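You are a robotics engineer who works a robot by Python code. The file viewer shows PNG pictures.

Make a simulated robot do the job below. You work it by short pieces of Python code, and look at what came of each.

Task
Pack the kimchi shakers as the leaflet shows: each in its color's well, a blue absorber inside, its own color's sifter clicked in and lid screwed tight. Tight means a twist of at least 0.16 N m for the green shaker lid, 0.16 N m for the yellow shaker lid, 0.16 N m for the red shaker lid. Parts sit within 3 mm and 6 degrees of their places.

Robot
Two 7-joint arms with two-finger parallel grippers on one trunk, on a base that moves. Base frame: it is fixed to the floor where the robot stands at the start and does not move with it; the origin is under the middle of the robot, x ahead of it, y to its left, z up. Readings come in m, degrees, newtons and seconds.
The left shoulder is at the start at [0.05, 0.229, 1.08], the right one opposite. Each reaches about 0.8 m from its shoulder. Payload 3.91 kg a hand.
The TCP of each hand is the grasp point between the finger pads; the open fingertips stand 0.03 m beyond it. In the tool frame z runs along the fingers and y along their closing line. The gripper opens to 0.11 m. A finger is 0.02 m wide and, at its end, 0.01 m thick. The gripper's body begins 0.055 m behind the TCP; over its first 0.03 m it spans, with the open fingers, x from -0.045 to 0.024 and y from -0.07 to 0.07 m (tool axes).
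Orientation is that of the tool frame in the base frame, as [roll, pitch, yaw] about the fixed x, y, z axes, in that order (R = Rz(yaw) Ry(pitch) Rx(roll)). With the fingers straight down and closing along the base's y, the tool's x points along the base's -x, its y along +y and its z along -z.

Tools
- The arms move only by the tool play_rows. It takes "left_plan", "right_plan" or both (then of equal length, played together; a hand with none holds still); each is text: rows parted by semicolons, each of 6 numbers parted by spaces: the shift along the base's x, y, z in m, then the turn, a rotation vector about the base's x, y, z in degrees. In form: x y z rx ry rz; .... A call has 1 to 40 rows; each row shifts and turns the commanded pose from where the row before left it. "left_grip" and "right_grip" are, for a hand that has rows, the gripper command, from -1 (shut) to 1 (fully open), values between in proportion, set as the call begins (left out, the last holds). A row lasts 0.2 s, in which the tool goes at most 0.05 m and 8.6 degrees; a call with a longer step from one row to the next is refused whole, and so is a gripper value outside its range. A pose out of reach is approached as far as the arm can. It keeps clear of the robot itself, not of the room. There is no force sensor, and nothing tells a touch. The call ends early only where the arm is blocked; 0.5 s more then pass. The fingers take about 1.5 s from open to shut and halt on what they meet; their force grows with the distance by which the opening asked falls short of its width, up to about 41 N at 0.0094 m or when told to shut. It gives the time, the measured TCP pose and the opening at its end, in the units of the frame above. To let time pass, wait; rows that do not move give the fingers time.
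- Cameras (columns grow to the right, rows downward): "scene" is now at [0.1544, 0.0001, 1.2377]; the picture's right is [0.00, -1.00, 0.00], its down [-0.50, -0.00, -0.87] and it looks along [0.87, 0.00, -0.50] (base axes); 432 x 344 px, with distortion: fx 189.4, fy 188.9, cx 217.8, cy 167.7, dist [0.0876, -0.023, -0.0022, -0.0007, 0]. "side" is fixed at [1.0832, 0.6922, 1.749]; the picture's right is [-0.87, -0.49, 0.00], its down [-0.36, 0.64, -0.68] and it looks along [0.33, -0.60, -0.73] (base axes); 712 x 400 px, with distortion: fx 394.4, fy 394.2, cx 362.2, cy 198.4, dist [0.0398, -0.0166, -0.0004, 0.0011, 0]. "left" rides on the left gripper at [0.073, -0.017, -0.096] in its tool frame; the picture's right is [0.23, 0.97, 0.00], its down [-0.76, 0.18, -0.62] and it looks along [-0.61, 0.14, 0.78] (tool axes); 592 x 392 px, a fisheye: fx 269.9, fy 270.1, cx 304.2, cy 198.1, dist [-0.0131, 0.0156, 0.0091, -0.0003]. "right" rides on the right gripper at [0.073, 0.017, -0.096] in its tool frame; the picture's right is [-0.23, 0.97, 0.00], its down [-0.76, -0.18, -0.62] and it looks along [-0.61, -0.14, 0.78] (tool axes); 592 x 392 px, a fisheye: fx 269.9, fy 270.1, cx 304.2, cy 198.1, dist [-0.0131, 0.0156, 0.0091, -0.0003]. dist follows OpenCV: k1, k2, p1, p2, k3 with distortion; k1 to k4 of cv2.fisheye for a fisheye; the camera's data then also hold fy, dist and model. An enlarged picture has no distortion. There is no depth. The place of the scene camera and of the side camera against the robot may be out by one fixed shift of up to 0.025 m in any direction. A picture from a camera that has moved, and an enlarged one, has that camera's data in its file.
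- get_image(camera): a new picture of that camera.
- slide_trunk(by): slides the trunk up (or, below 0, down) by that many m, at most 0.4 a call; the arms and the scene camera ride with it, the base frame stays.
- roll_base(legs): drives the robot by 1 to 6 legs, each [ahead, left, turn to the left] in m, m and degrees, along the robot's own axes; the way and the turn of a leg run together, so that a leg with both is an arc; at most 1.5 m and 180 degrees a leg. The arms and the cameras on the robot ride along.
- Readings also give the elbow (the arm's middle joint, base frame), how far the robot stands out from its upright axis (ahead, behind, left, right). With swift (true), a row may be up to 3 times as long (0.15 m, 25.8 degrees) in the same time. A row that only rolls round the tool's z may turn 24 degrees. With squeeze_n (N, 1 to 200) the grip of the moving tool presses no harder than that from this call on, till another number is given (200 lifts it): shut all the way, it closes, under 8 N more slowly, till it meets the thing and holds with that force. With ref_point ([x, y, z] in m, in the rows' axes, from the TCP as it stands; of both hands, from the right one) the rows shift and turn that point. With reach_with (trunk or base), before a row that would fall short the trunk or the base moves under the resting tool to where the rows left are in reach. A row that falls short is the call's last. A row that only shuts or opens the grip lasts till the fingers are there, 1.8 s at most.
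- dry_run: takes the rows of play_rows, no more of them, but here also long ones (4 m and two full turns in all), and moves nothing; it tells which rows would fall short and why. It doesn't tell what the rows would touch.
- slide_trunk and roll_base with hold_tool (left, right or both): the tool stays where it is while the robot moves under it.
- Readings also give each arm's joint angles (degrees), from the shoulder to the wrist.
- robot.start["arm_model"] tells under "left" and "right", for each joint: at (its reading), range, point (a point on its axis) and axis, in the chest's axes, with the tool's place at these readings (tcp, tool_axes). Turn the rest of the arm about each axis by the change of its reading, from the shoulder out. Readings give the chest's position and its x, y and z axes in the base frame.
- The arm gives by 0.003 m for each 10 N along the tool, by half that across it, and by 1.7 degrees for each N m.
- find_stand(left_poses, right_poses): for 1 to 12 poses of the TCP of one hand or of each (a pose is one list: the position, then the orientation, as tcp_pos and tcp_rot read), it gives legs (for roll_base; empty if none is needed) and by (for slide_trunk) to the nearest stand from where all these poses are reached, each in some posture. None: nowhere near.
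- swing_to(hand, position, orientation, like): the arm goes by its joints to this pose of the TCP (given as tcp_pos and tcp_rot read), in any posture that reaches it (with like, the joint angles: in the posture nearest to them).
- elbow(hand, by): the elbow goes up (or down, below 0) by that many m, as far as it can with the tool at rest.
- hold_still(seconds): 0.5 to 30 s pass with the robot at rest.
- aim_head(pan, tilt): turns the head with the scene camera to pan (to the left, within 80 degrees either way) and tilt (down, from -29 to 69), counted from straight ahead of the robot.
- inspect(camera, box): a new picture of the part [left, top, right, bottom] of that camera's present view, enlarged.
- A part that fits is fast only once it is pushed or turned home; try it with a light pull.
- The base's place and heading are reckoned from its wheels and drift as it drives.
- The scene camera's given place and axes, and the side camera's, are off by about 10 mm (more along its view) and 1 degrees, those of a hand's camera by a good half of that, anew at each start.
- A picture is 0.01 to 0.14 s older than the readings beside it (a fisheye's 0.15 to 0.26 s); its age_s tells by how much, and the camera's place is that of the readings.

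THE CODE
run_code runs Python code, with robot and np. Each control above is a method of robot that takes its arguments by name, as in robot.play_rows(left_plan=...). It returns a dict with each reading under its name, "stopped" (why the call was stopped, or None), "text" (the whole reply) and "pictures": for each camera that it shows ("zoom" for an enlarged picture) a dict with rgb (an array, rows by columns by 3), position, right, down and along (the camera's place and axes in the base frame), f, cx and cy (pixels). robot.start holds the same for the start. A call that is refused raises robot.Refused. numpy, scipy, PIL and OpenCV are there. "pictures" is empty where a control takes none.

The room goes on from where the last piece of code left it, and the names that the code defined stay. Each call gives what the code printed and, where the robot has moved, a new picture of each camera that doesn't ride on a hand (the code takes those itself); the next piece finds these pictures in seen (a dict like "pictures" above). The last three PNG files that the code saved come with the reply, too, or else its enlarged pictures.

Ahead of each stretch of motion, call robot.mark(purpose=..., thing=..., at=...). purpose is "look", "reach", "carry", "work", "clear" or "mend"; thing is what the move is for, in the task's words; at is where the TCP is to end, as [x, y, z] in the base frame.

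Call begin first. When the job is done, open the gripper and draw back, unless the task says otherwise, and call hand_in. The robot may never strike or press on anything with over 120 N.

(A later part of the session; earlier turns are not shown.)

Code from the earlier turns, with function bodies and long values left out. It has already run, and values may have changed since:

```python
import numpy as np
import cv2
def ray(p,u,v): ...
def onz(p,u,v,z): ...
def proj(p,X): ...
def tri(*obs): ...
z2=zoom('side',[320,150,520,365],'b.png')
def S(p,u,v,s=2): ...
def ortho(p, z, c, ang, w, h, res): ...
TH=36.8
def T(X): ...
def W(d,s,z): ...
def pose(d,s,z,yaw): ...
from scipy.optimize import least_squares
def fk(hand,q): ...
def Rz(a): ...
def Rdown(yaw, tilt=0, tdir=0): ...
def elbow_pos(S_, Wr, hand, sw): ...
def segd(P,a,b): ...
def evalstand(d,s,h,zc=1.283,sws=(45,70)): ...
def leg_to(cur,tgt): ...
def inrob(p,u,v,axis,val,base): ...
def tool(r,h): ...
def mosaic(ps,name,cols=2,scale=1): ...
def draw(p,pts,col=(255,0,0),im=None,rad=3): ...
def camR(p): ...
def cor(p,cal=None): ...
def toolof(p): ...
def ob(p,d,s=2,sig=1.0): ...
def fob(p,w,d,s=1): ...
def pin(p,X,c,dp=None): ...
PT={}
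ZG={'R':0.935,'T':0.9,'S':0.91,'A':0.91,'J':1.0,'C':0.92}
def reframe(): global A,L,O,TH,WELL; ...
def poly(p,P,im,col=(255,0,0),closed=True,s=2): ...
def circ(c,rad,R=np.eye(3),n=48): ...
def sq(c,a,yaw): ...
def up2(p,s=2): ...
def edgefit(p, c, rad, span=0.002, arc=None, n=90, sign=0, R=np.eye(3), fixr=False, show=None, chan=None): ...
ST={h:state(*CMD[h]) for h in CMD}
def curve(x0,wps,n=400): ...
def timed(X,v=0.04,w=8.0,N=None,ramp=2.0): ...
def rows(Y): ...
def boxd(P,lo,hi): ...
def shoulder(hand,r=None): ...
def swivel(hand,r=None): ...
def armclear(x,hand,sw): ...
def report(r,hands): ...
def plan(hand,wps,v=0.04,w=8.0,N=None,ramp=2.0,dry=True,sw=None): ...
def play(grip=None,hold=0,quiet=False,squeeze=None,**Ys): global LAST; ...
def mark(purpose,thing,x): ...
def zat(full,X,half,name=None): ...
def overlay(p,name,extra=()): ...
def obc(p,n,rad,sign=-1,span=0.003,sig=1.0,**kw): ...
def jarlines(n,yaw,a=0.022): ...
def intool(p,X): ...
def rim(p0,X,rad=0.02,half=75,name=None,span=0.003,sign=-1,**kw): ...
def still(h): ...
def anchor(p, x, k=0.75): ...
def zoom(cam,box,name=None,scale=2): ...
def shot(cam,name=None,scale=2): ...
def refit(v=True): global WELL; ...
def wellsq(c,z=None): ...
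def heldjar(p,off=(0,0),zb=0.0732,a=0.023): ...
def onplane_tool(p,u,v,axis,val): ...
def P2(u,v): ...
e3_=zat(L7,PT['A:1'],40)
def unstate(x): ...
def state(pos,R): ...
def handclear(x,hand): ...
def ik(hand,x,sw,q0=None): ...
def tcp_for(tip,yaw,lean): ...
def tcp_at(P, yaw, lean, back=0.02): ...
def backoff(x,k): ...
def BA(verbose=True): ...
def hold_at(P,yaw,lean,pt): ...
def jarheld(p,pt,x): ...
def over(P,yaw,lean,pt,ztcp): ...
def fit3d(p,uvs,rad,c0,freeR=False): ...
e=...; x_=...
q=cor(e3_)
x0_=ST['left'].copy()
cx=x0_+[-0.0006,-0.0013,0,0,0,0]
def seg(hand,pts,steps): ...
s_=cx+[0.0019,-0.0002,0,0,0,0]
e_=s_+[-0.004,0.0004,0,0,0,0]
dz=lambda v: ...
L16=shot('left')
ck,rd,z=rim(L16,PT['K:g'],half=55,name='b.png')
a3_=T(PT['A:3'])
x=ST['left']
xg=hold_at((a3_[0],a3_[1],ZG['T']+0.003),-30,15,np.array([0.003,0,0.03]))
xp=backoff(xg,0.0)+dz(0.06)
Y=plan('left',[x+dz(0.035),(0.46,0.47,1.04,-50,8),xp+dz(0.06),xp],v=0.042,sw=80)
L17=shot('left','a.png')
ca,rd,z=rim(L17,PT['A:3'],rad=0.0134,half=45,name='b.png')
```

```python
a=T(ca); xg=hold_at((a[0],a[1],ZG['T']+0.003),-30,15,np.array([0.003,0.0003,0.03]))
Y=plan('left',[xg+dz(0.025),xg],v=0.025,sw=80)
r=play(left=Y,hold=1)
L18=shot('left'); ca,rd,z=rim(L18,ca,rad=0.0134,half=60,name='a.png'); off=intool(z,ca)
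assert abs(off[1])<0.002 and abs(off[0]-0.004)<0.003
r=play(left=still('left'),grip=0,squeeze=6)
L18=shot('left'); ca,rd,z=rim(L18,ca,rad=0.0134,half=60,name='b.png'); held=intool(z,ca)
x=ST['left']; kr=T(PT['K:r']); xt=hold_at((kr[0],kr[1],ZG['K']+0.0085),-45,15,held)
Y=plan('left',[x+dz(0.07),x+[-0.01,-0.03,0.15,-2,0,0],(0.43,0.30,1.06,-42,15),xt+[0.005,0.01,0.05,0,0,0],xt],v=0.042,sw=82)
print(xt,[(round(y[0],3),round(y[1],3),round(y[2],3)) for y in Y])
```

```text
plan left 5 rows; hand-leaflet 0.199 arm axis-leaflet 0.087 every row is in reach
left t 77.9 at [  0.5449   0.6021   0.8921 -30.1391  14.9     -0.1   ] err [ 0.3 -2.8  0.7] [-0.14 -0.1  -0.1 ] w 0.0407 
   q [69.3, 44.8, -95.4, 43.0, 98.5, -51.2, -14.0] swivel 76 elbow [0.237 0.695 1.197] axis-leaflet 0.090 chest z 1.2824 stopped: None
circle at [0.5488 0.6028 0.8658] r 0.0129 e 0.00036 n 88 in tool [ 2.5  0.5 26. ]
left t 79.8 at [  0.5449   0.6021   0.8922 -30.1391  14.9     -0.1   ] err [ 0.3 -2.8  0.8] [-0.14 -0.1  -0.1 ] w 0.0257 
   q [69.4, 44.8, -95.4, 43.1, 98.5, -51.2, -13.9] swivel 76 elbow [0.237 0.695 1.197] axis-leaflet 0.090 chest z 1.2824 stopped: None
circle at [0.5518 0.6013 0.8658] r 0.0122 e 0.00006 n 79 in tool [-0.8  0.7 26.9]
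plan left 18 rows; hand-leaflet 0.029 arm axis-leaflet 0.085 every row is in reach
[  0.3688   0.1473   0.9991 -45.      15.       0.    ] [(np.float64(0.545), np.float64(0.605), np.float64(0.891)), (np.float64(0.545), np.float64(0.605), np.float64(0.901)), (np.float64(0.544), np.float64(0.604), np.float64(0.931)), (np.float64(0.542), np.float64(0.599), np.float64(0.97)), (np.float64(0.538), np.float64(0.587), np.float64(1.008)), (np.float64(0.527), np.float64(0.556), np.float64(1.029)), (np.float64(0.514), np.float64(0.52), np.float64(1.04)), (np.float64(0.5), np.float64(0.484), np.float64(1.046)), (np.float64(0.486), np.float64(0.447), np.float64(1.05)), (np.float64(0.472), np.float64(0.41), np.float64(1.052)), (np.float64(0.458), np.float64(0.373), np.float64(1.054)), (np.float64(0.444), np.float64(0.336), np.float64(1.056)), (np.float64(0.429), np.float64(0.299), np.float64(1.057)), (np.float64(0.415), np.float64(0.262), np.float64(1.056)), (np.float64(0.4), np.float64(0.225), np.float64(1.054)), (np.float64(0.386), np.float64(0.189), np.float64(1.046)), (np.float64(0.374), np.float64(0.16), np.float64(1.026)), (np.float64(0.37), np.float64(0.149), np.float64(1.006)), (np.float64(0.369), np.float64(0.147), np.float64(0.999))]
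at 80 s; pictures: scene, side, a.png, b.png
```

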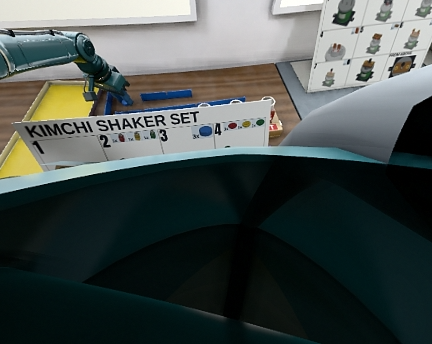

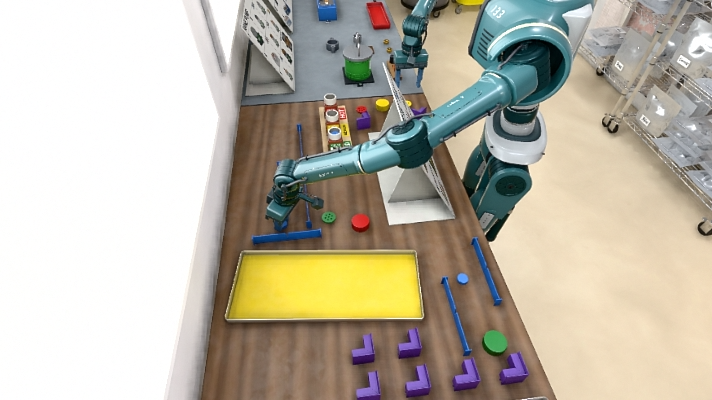

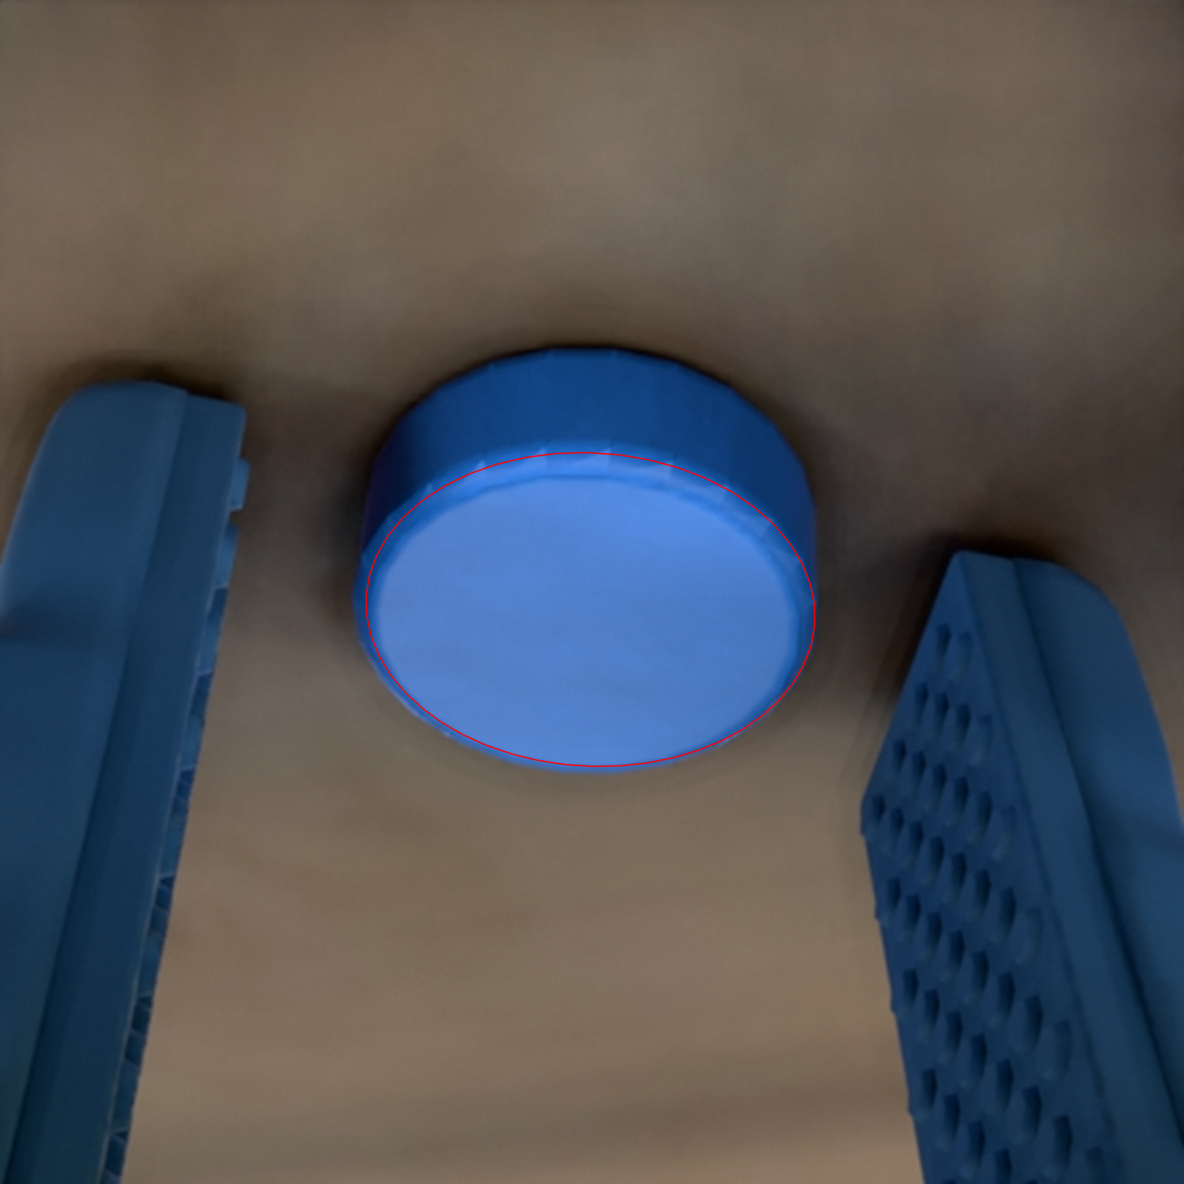

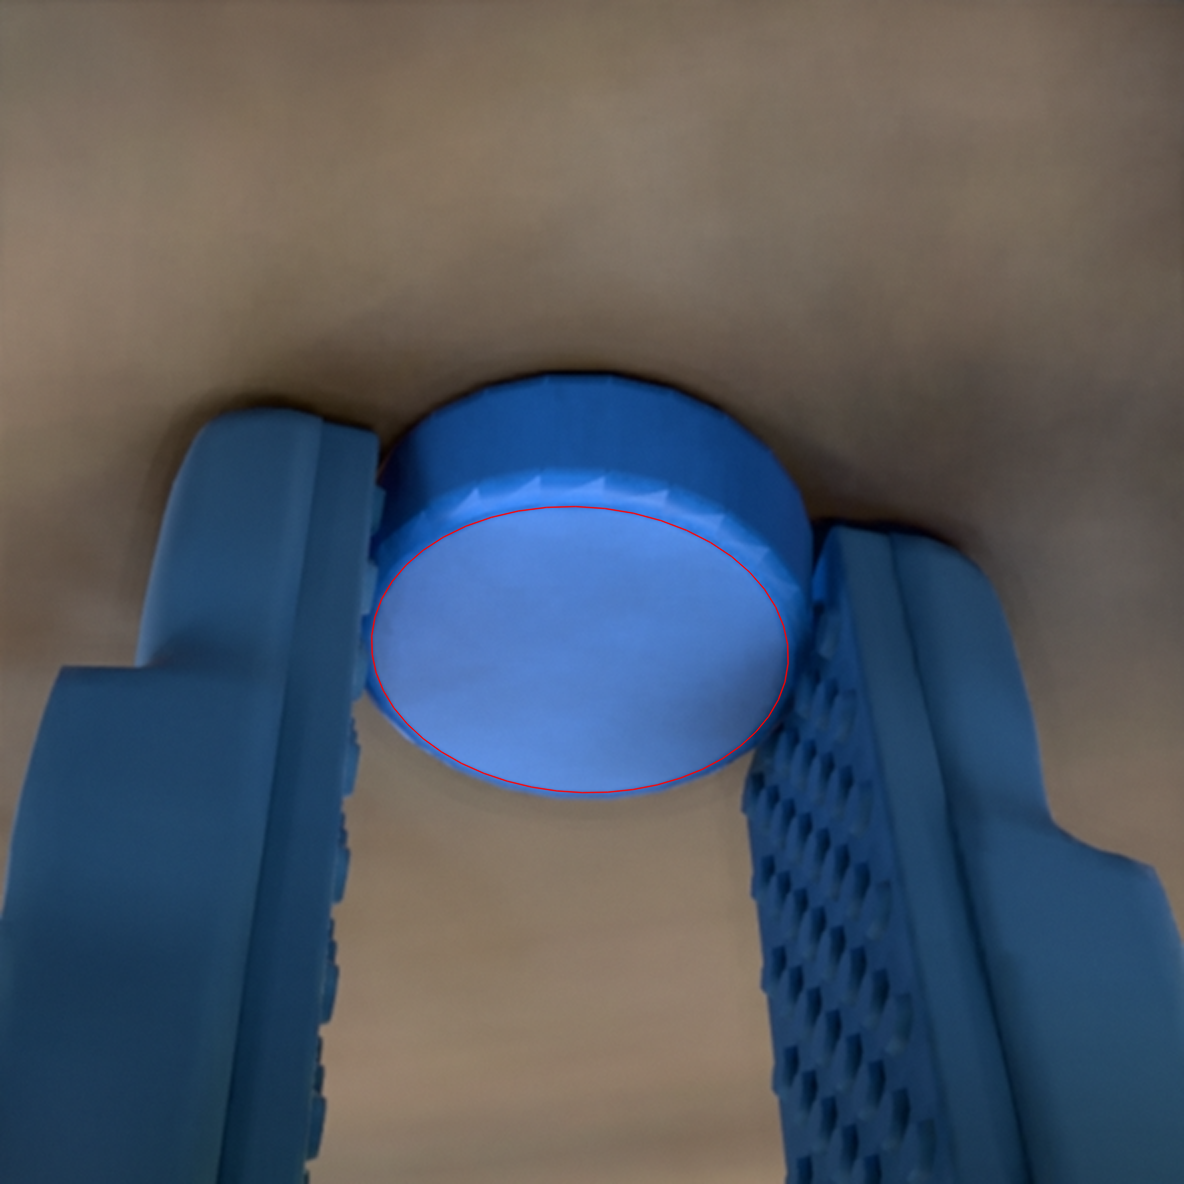

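```python
q=cor(z); cflat=edgefit(q,ca+[0,0,0.001],0.0122,sign=-1,span=0.0012); print(intool(z,cflat[0])*1000,cflat[1:])
cbot=edgefit(q,np.r_[cflat[0][:2],ZG['T']],0.0135,sign=-1,span=0.002,arc=(TH-30+180-55,TH-30+180+55),fixr=True,chan=(0,0,1)); print(T(cflat[0]),T(cbot[0]))
held=intool(z,cflat[0])   # centre of the top face, 8 mm above the bottom
xt=hold_at((kr[0],kr[1],ZG['K']+0.0095),-62,15,held)
Y=plan('left',[x+dz(0.07),x+[-0.01,-0.03,0.15,-4,0,0],(0.43,0.30,1.06,-55,15),xt+[0.005,0.01,0.05,0,0,0],xt],v=0.042,sw=82)
mark('carry','blue absorber',xt)
r=play(left=Y,hold=1)
L19=shot('left','a.png'); ck,rd,z=rim(L19,PT['K:r'],half=60,name='b.png',arc=(TH-62+180-60,TH-62+180+60),fixr=True)
print('rim - absorber',(T(ck)-T(jarheld(z,held,None)))*1000)
```

```text
[-0.0464  0.4657 25.7073] (np.float64(0.012054777099475398), 4.494964879303825e-05, 90)
[0.5508 0.6016 0.8668] [0.55   0.6018 0.8587]
plan left 18 rows; hand-leaflet 0.057 arm axis-leaflet 0.085 every row is in reach
left t 83.8 at [  0.3723   0.1481   0.9993 -61.7391  15.      -0.1   ] err [1.1 0.1 0.2] [ 0.26 -0.   -0.1 ] w 0.0257 
   q [83.7, 2.8, -99.8, 56.1, 86.8, -63.5, 13.5] swivel 82 elbow [0.248 0.469 1.248] axis-leaflet 0.122 chest z 1.2824 stopped: None
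circle at [0.3721 0.141  0.9648] r 0.0200 e 0.00004 n 55 in tool [ 2.1 -2.8 34.8]
rim - absorber [-2.7745 -1.783  -9.2917]
at 84 s; pictures: scene, side, a.png, b.png
```

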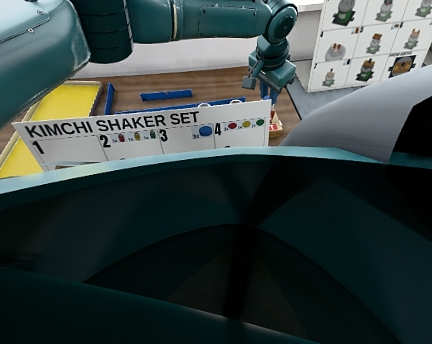

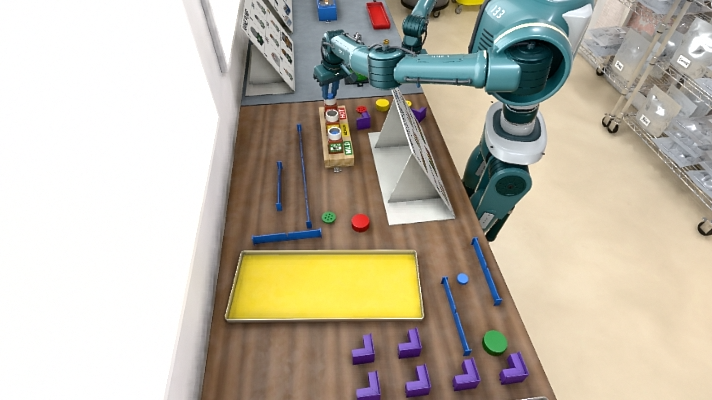

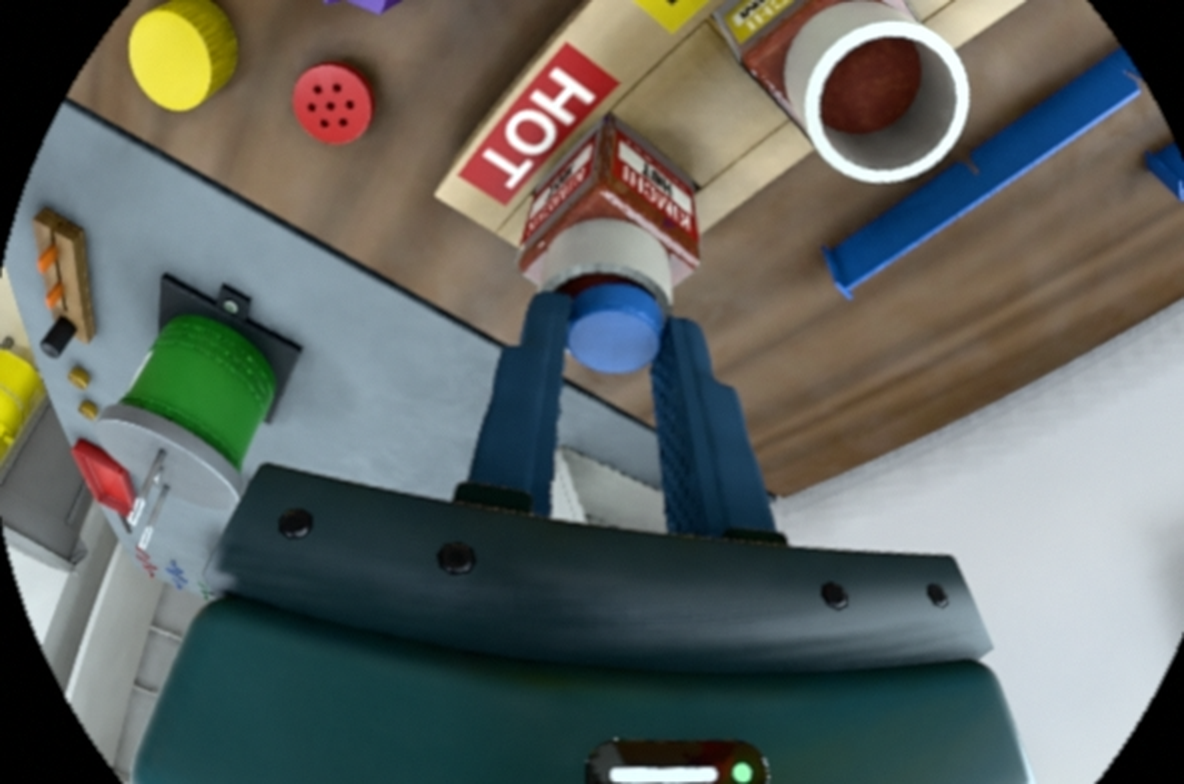

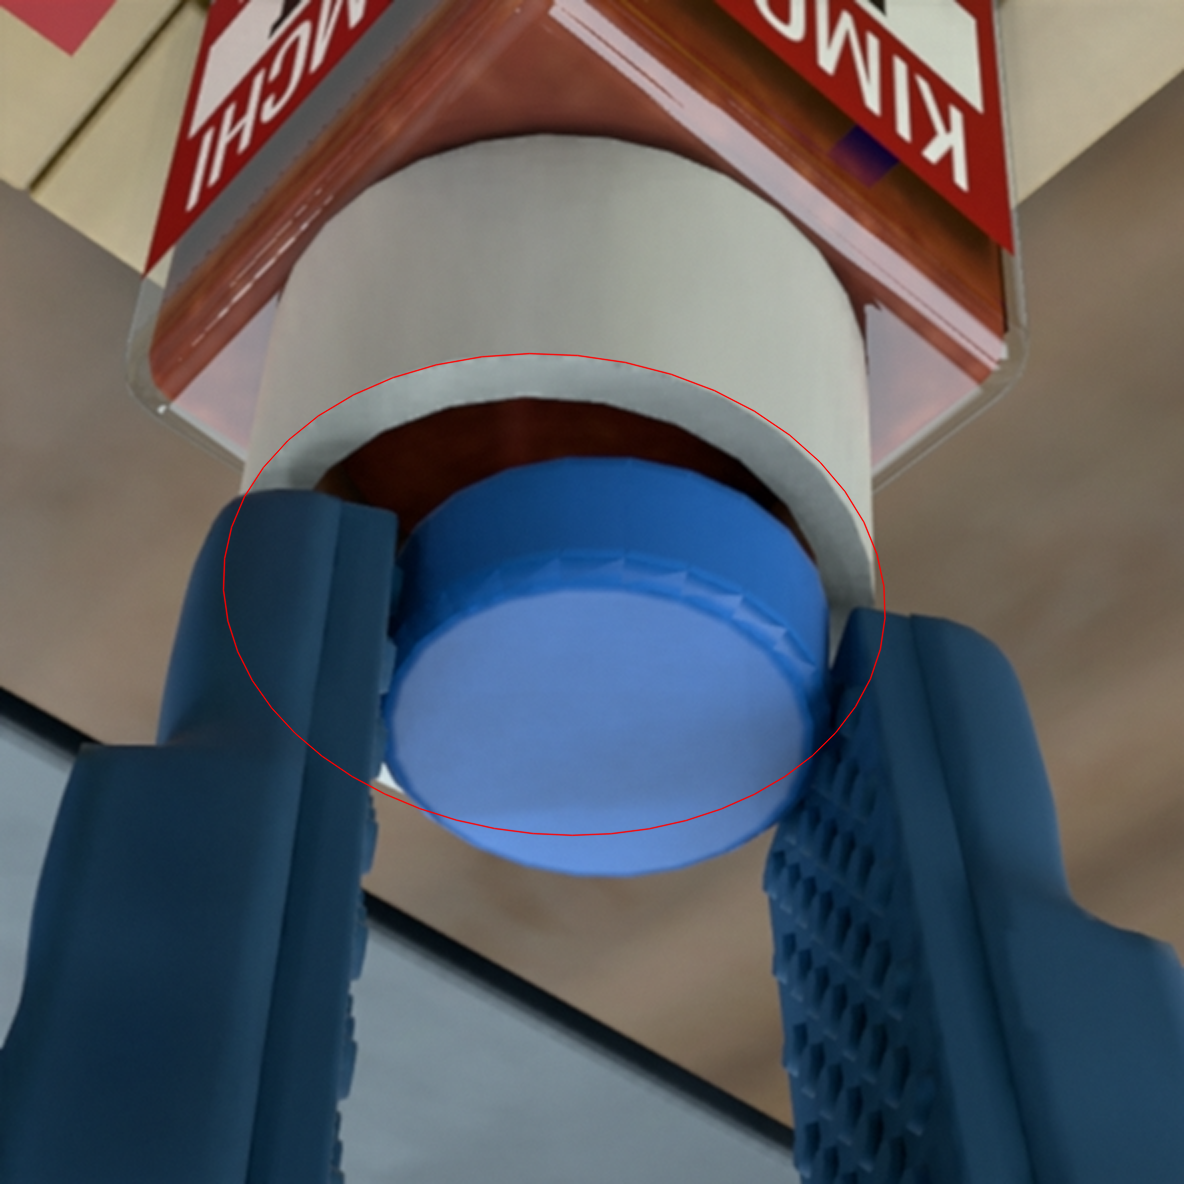

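```python
k1=zoom('left',[215,10,325,115]); overlay(k1,'a.png')
cy,rd,_=rim(L19,PT['K:y'],half=60)
cs,rd,_=rim(L19,PT['S:r'],rad=0.0194,half=40,chan=(1,0,0))
print((T(cy)-T(PT['K:y']))*1000,(T(cs)-T(PT['S:r']))*1000)
def red_corners(p,names):
    # sub-pixel corners of a coloured label, from its four fitted edges
    q=cor(p); P=np.array([PT[n] for n in names]); img=cv2.GaussianBlur(p['rgb'].astype(np.float32),(0,0),0.8); lines=[]; c=P.mean(0)
    for a_,b_ in zip(P,np.roll(P,-1,0)):
        t=np.linspace(0.12,0.88,30); nrm=np.cross(b_-a_,[0,0,1.]); nrm/=np.linalg.norm(nrm); nrm*=np.sign(nrm@(a_-c))
        oo=np.linspace(-0.0035,0.0035,71); G=a_+t[:,None,None]*(b_-a_)+oo[None,:,None]*nrm
        uv=proj(q,G.reshape(-1,3)).reshape(30,71,2).astype(np.float32); I=cv2.remap(img,uv[...,0],uv[...,1],cv2.INTER_CUBIC)
        ch=I/(I.sum(2,keepdims=True)+1); lab=np.median(ch[:,:8].reshape(-1,3),0); wood=np.array([0.385,0.345,0.27])
        sc=np.linalg.norm(ch-wood,axis=2); g=-np.gradient(cv2.GaussianBlur(sc,(7,1),1.5),axis=1); k=g.argmax(1); off=oo[k]
        s=least_squares(lambda x:x[0]+x[1]*t-off,[np.median(off),0],loss='cauchy',f_scale=0.0001,x_scale=0.001).x
        lines.append((a_+s[0]*nrm,b_+(s[0]+s[1])*nrm))
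    out={}
    for i,n in enumerate(names):
        (a1_,b1_),(a2_,b2_)=lines[i-1],lines[i]; t=np.linalg.solve(np.array([(b1_-a1_)[:2],-(b2_-a2_)[:2]]).T,(a2_-a1_)[:2]); out[n]=a1_+t[0]*(b1_-a1_)
    return out
for n,X in red_corners(k1,['R:lrFL','R:lrFR','R:lrBR','R:lrBL']).items(): print(n,(T(X)-T(PT[n]))*1000)
```

```text
circle at [0.3733 0.2346 0.9648] r 0.0196 e 0.00003 n 90 in tool [81.4 42.2 13.5]
circle at [0.2566 0.0859 0.8674] r 0.0193 e 0.00010 n 90 in tool [  32.8 -130.7  127.4]
[-1.7984 -2.6145  0.    ] [-0.7828 -1.2675  0.    ]
R:lrFL [-1.4839 -2.5461  0.    ]
R:lrFR [-1.6728 -1.982   0.    ]
R:lrBR [-1.288  -1.9962  0.    ]
R:lrBL [-1.1758 -2.2037  0.    ]
at 84 s; pictures: a.png
```

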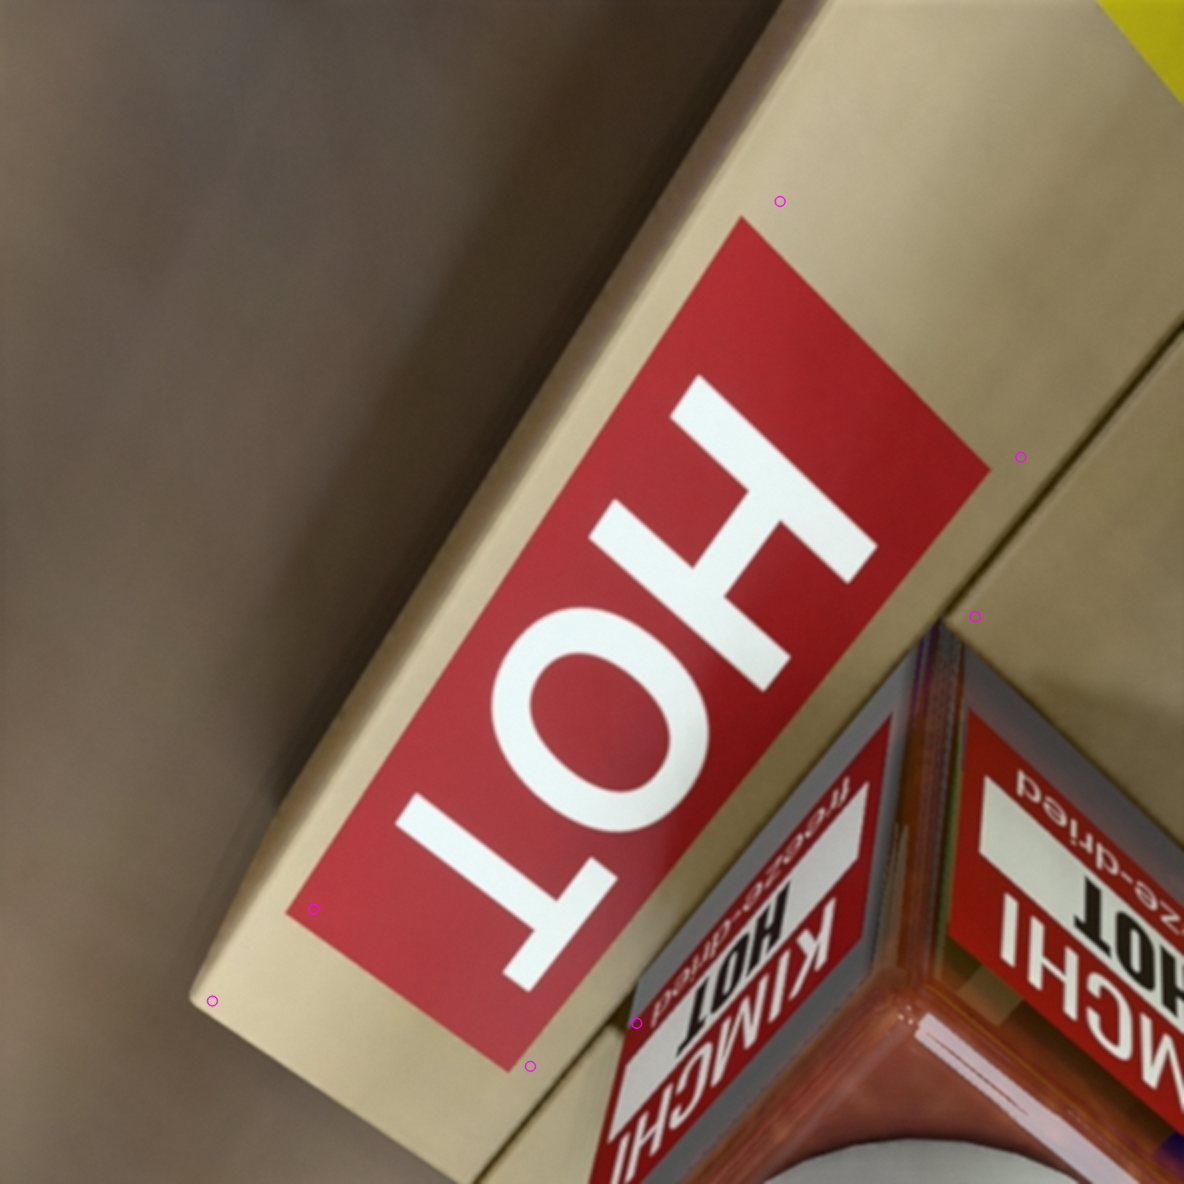

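```python
x=ST['left']+[-0.0022,-0.0029,-0.0022,0,0,0]
r=play(left=seg('left',[x],[2]),hold=1)
L19=shot('left'); ck,rd,z=rim(L19,ck,half=60,name='a.png',arc=(TH-62+180-60,TH-62+180+60),fixr=True)
d_=(T(ck)-T(jarheld(z,held,None)))*1000; print('rim - absorber',d_); cy,rd,_=rim(L19,PT['K:y'],half=60)
if np.hypot(d_[0]+0.6,d_[1]-1.1)<1.5:
    r=play(left=still('left'),grip=0.029,hold=3)
    L20=shot('left'); ck,rd,z=rim(L20,ck,half=60,name='b.png',arc=(TH-62+180-60,TH-62+180+60),fixr=True)
    s2=zoom('side',[310,85,350,115],'c.png')
```

```text
left t 84.4 at [  0.3715   0.1453   1.     -61.7391  15.1     -0.3   ] err [2.6 0.1 3.1] [ 0.26  0.1  -0.3 ] w 0.0257 
   q [83.6, 2.2, -99.8, 55.5, 86.6, -63.5, 13.6] swivel 84 elbow [0.247 0.465 1.246] axis-leaflet 0.121 chest z 1.2825 stopped: None
circle at [0.3719 0.1393 0.9648] r 0.0200 e 0.00004 n 52 in tool [ 2.4 -0.8 33.2]
rim - absorber [-1.2896 -0.2032 -7.8691]
circle at [0.3737 0.2345 0.9648] r 0.0199 e 0.00005 n 88 in tool [82.8 45.6 11.7]
left t 85.4 at [  0.37     0.1432   0.9995 -62.0391  15.2     -0.2   ] err [ 1.1 -1.9  2.6] [-0.04  0.2  -0.2 ] w 0.0289 
   q [83.6, 2.3, -99.7, 55.7, 86.6, -63.5, 13.4] swivel 86 elbow [0.247 0.465 1.242] axis-leaflet 0.118 chest z 1.2824 stopped: None
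circle at [0.3724 0.1404 0.9648] r 0.0200 e 0.00004 n 72 in tool [ 2.9  0.5 33. ]
at 85 s; pictures: scene, side, a.png, b.png, c.png
```

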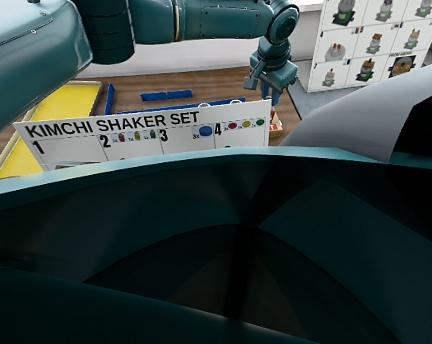

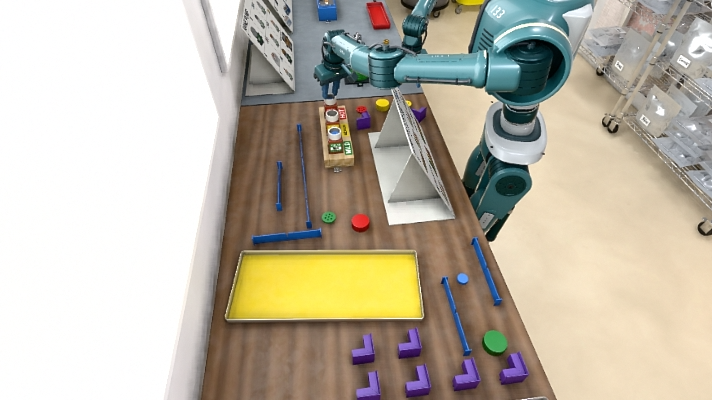

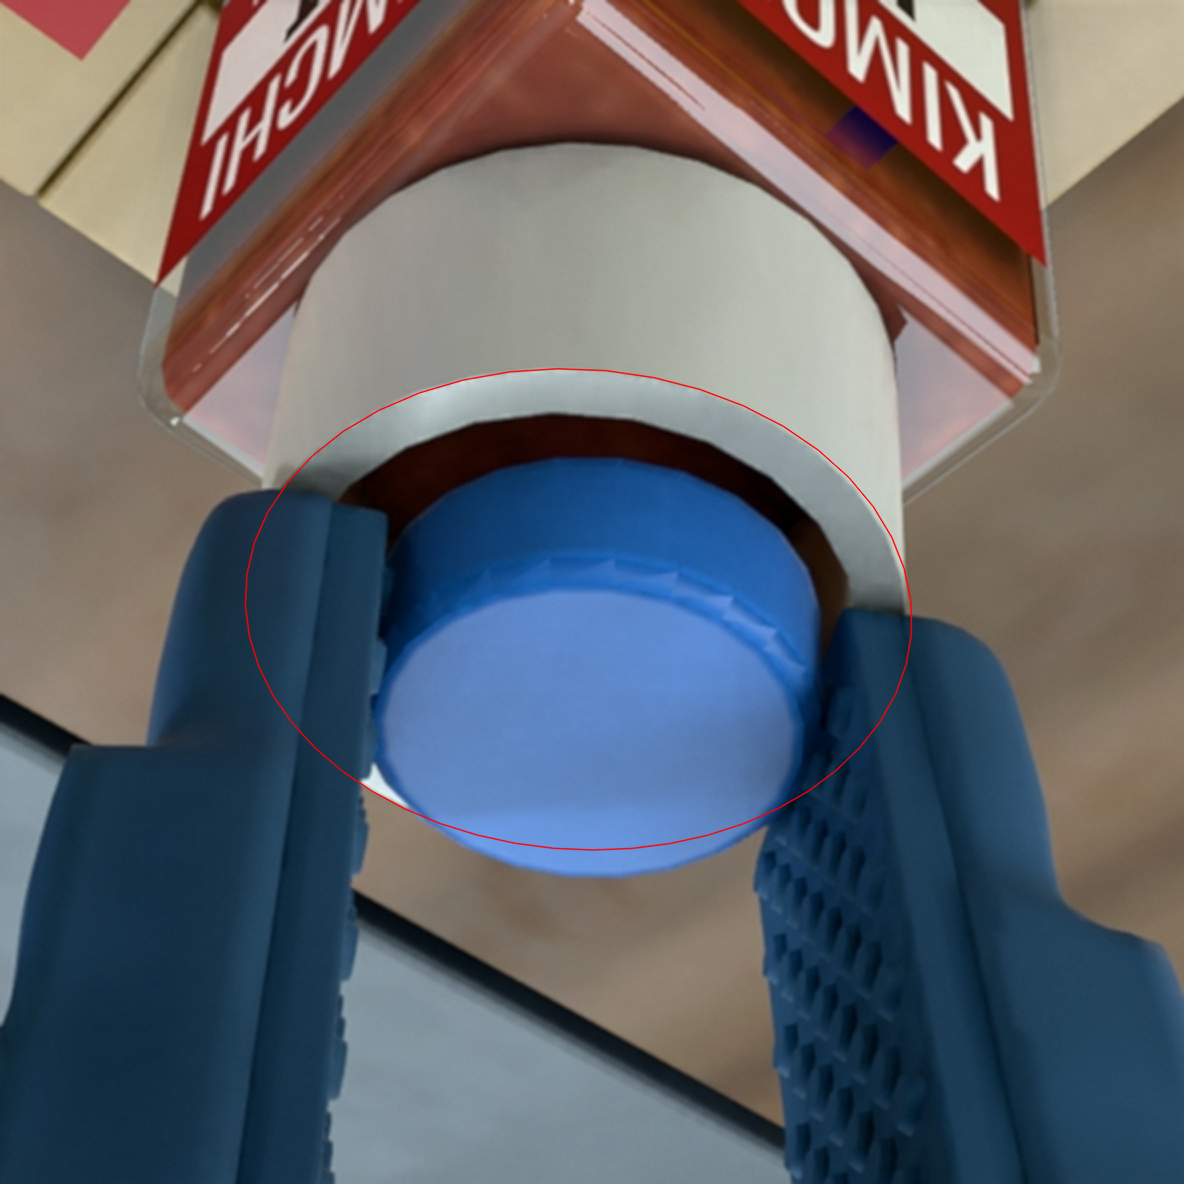

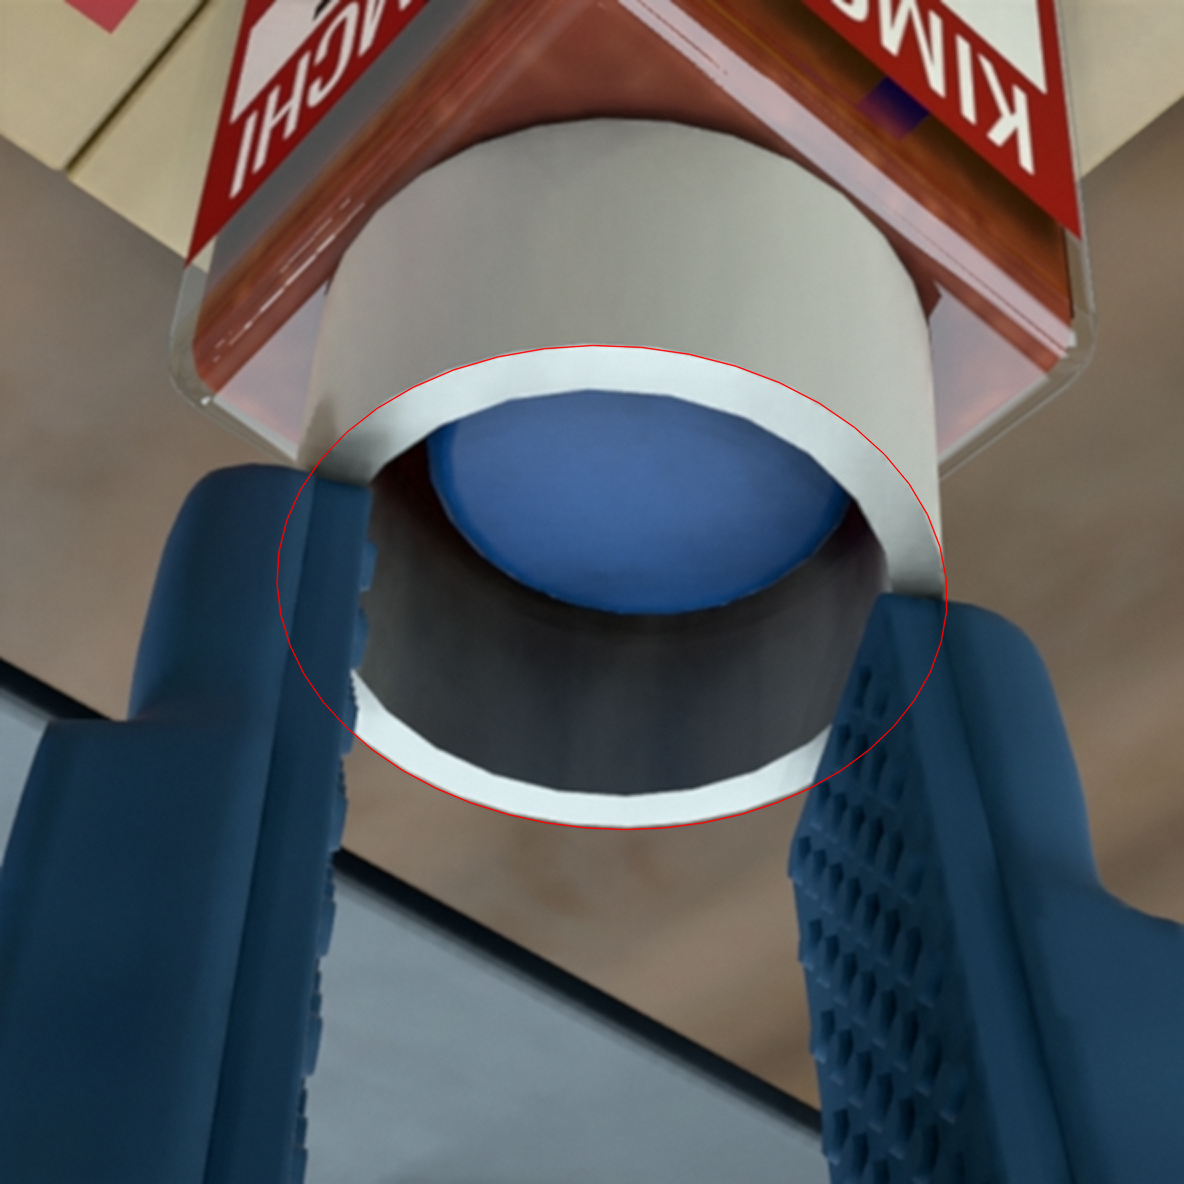

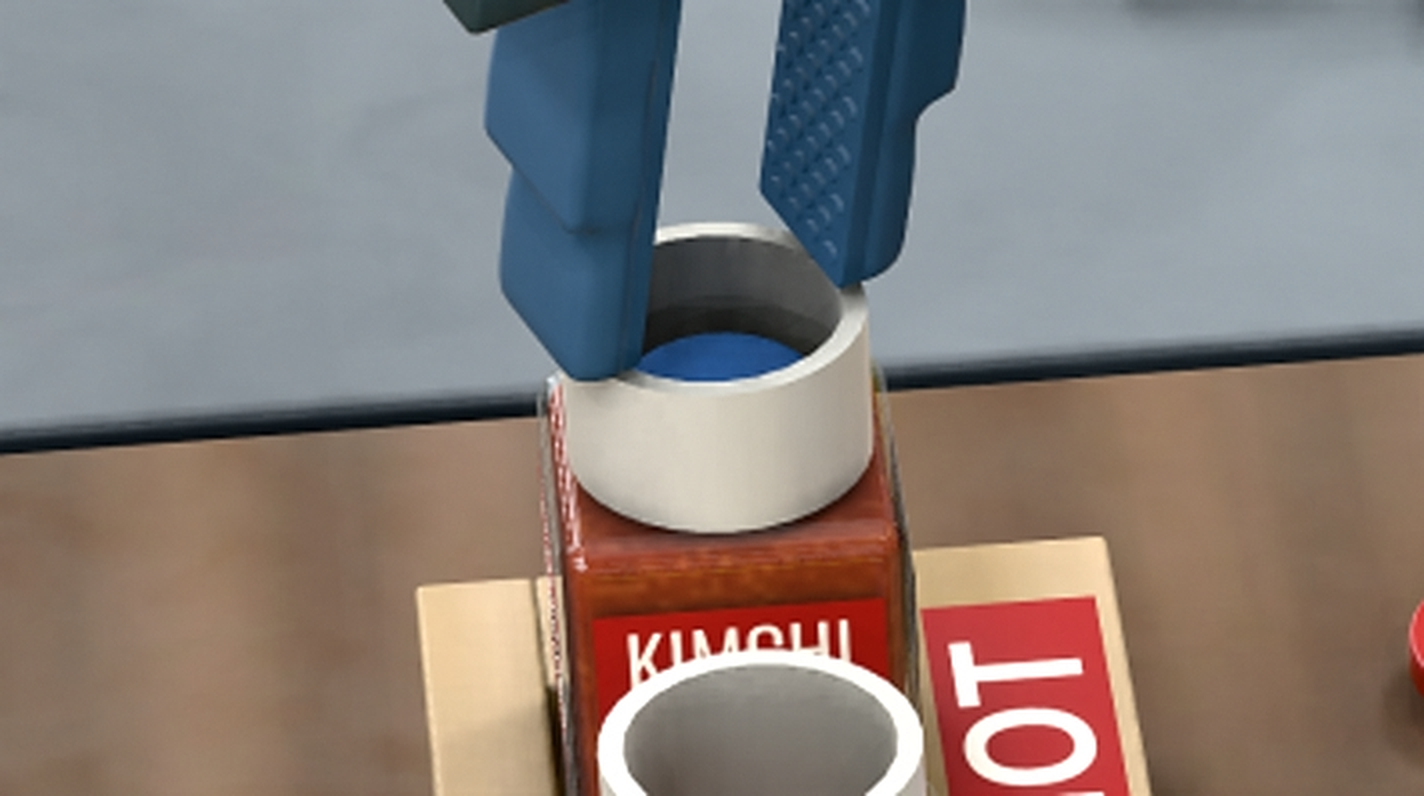

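```python
def absoff(z,ck,uvs,depth=0.0125):
    P=np.array([onz(*S(cor(z),u,v),ck[2]-depth) for u,v in uvs])
    s=least_squares(lambda x:np.hypot(P[:,0]-x[0],P[:,1]-x[1])-0.0132,ck[:2],x_scale=0.001); d_=(T([s.x[0],s.x[1],0])-T(ck))[:2]*1000
    print('absorber offset',d_,np.hypot(*d_),np.round(s.fun*1000,1)); return d_
absoff(z,ck,[(428,445),(440,505),(480,555),(550,596),(650,614),(730,603),(790,572),(835,528)])
a1_=T(PT['A:1']); x=ST['left']
for nm,(p,uv) in {'b4a':(z2,(917,328)),'b4b':(z2,(1003,553)),'b5a':(z2,(806,471)),'b5b':(z2,(888,739))}.items(): print(nm,T(onz(*S(cor(p),*uv),ZG['T']+0.034)))
Y=plan('left',[x+[0,0,0.04,0,0,0],(0.385,0.22,1.06,-66,12),(0.385,0.60,1.06,-75,3),(0.36,0.84,1.05,-80,0),(a1_[0]+0.01,a1_[1]+0.005,1.03,-75,0),(a1_[0],a1_[1],0.95,-75,0)],v=0.047,sw=85)
print(ik('left',Y[-1],85))
```

```text
absorber offset [0.6331 1.3915] 1.5287856014924317 [ 0.2  0.2  0.  -0.1 -0.1  0.1  0.1  0.2]
b4a [0.0423 0.7387 0.8927]
b4b [0.0455 0.9158 0.8927]
b5a [0.1527 0.8423 0.8927]
b5b [0.1542 1.0205 0.8927]
plan left 24 rows; hand-leaflet 0.054 arm axis-leaflet 0.117 every row is in reach
[ 286.   43. -125.  252.   71.   72.  103.]
at 85 s; pictures: scene, side
```

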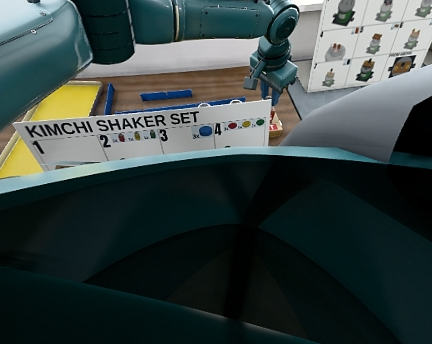

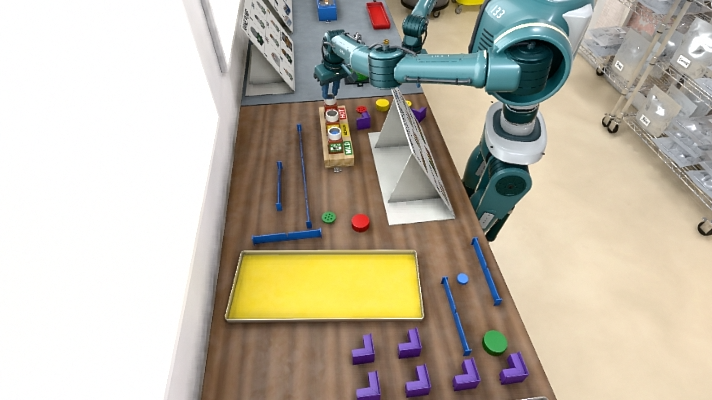

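```python
Y=plan('left',[x+[0,0,0.04,0,0,0],(0.385,0.22,1.06,-64,12),(0.385,0.60,1.06,-64,3),(0.36,0.85,1.05,-58,0),(a1_[0]+0.01,a1_[1]+0.005,1.03,-48,0),(a1_[0],a1_[1],0.95,-45,0)],v=0.047,sw=85)
mark('reach','blue absorber',(a1_[0],a1_[1],0.891))
r=play(left=Y,grip=0.041,hold=2)
L21=shot('left','a.png'); ca,rd,z=rim(L21,PT['A:1'],rad=0.0134,half=45,name='b.png')
```

```text
plan left 24 rows; hand-leaflet 0.054 arm axis-leaflet 0.117 every row is in reach
left t 90.7 at [  0.1008   0.8365   0.9491 -45.2391  -0.1     -0.2   ] err [-0.5  0.5 -0.9] [-0.24 -0.1  -0.2 ] w 0.0408 
   q [85.0, 136.5, -119.1, 123.7, 73.5, -61.2, -34.4] swivel 68 elbow [-0.162  0.866  1.291] axis-leaflet 0.221 chest z 1.2806 stopped: None
circle at [0.1044 0.8353 0.8658] r 0.0135 e 0.00004 n 89 in tool [-2.9  1.9 84.2]
at 91 s; pictures: scene, side, a.png, b.png
```

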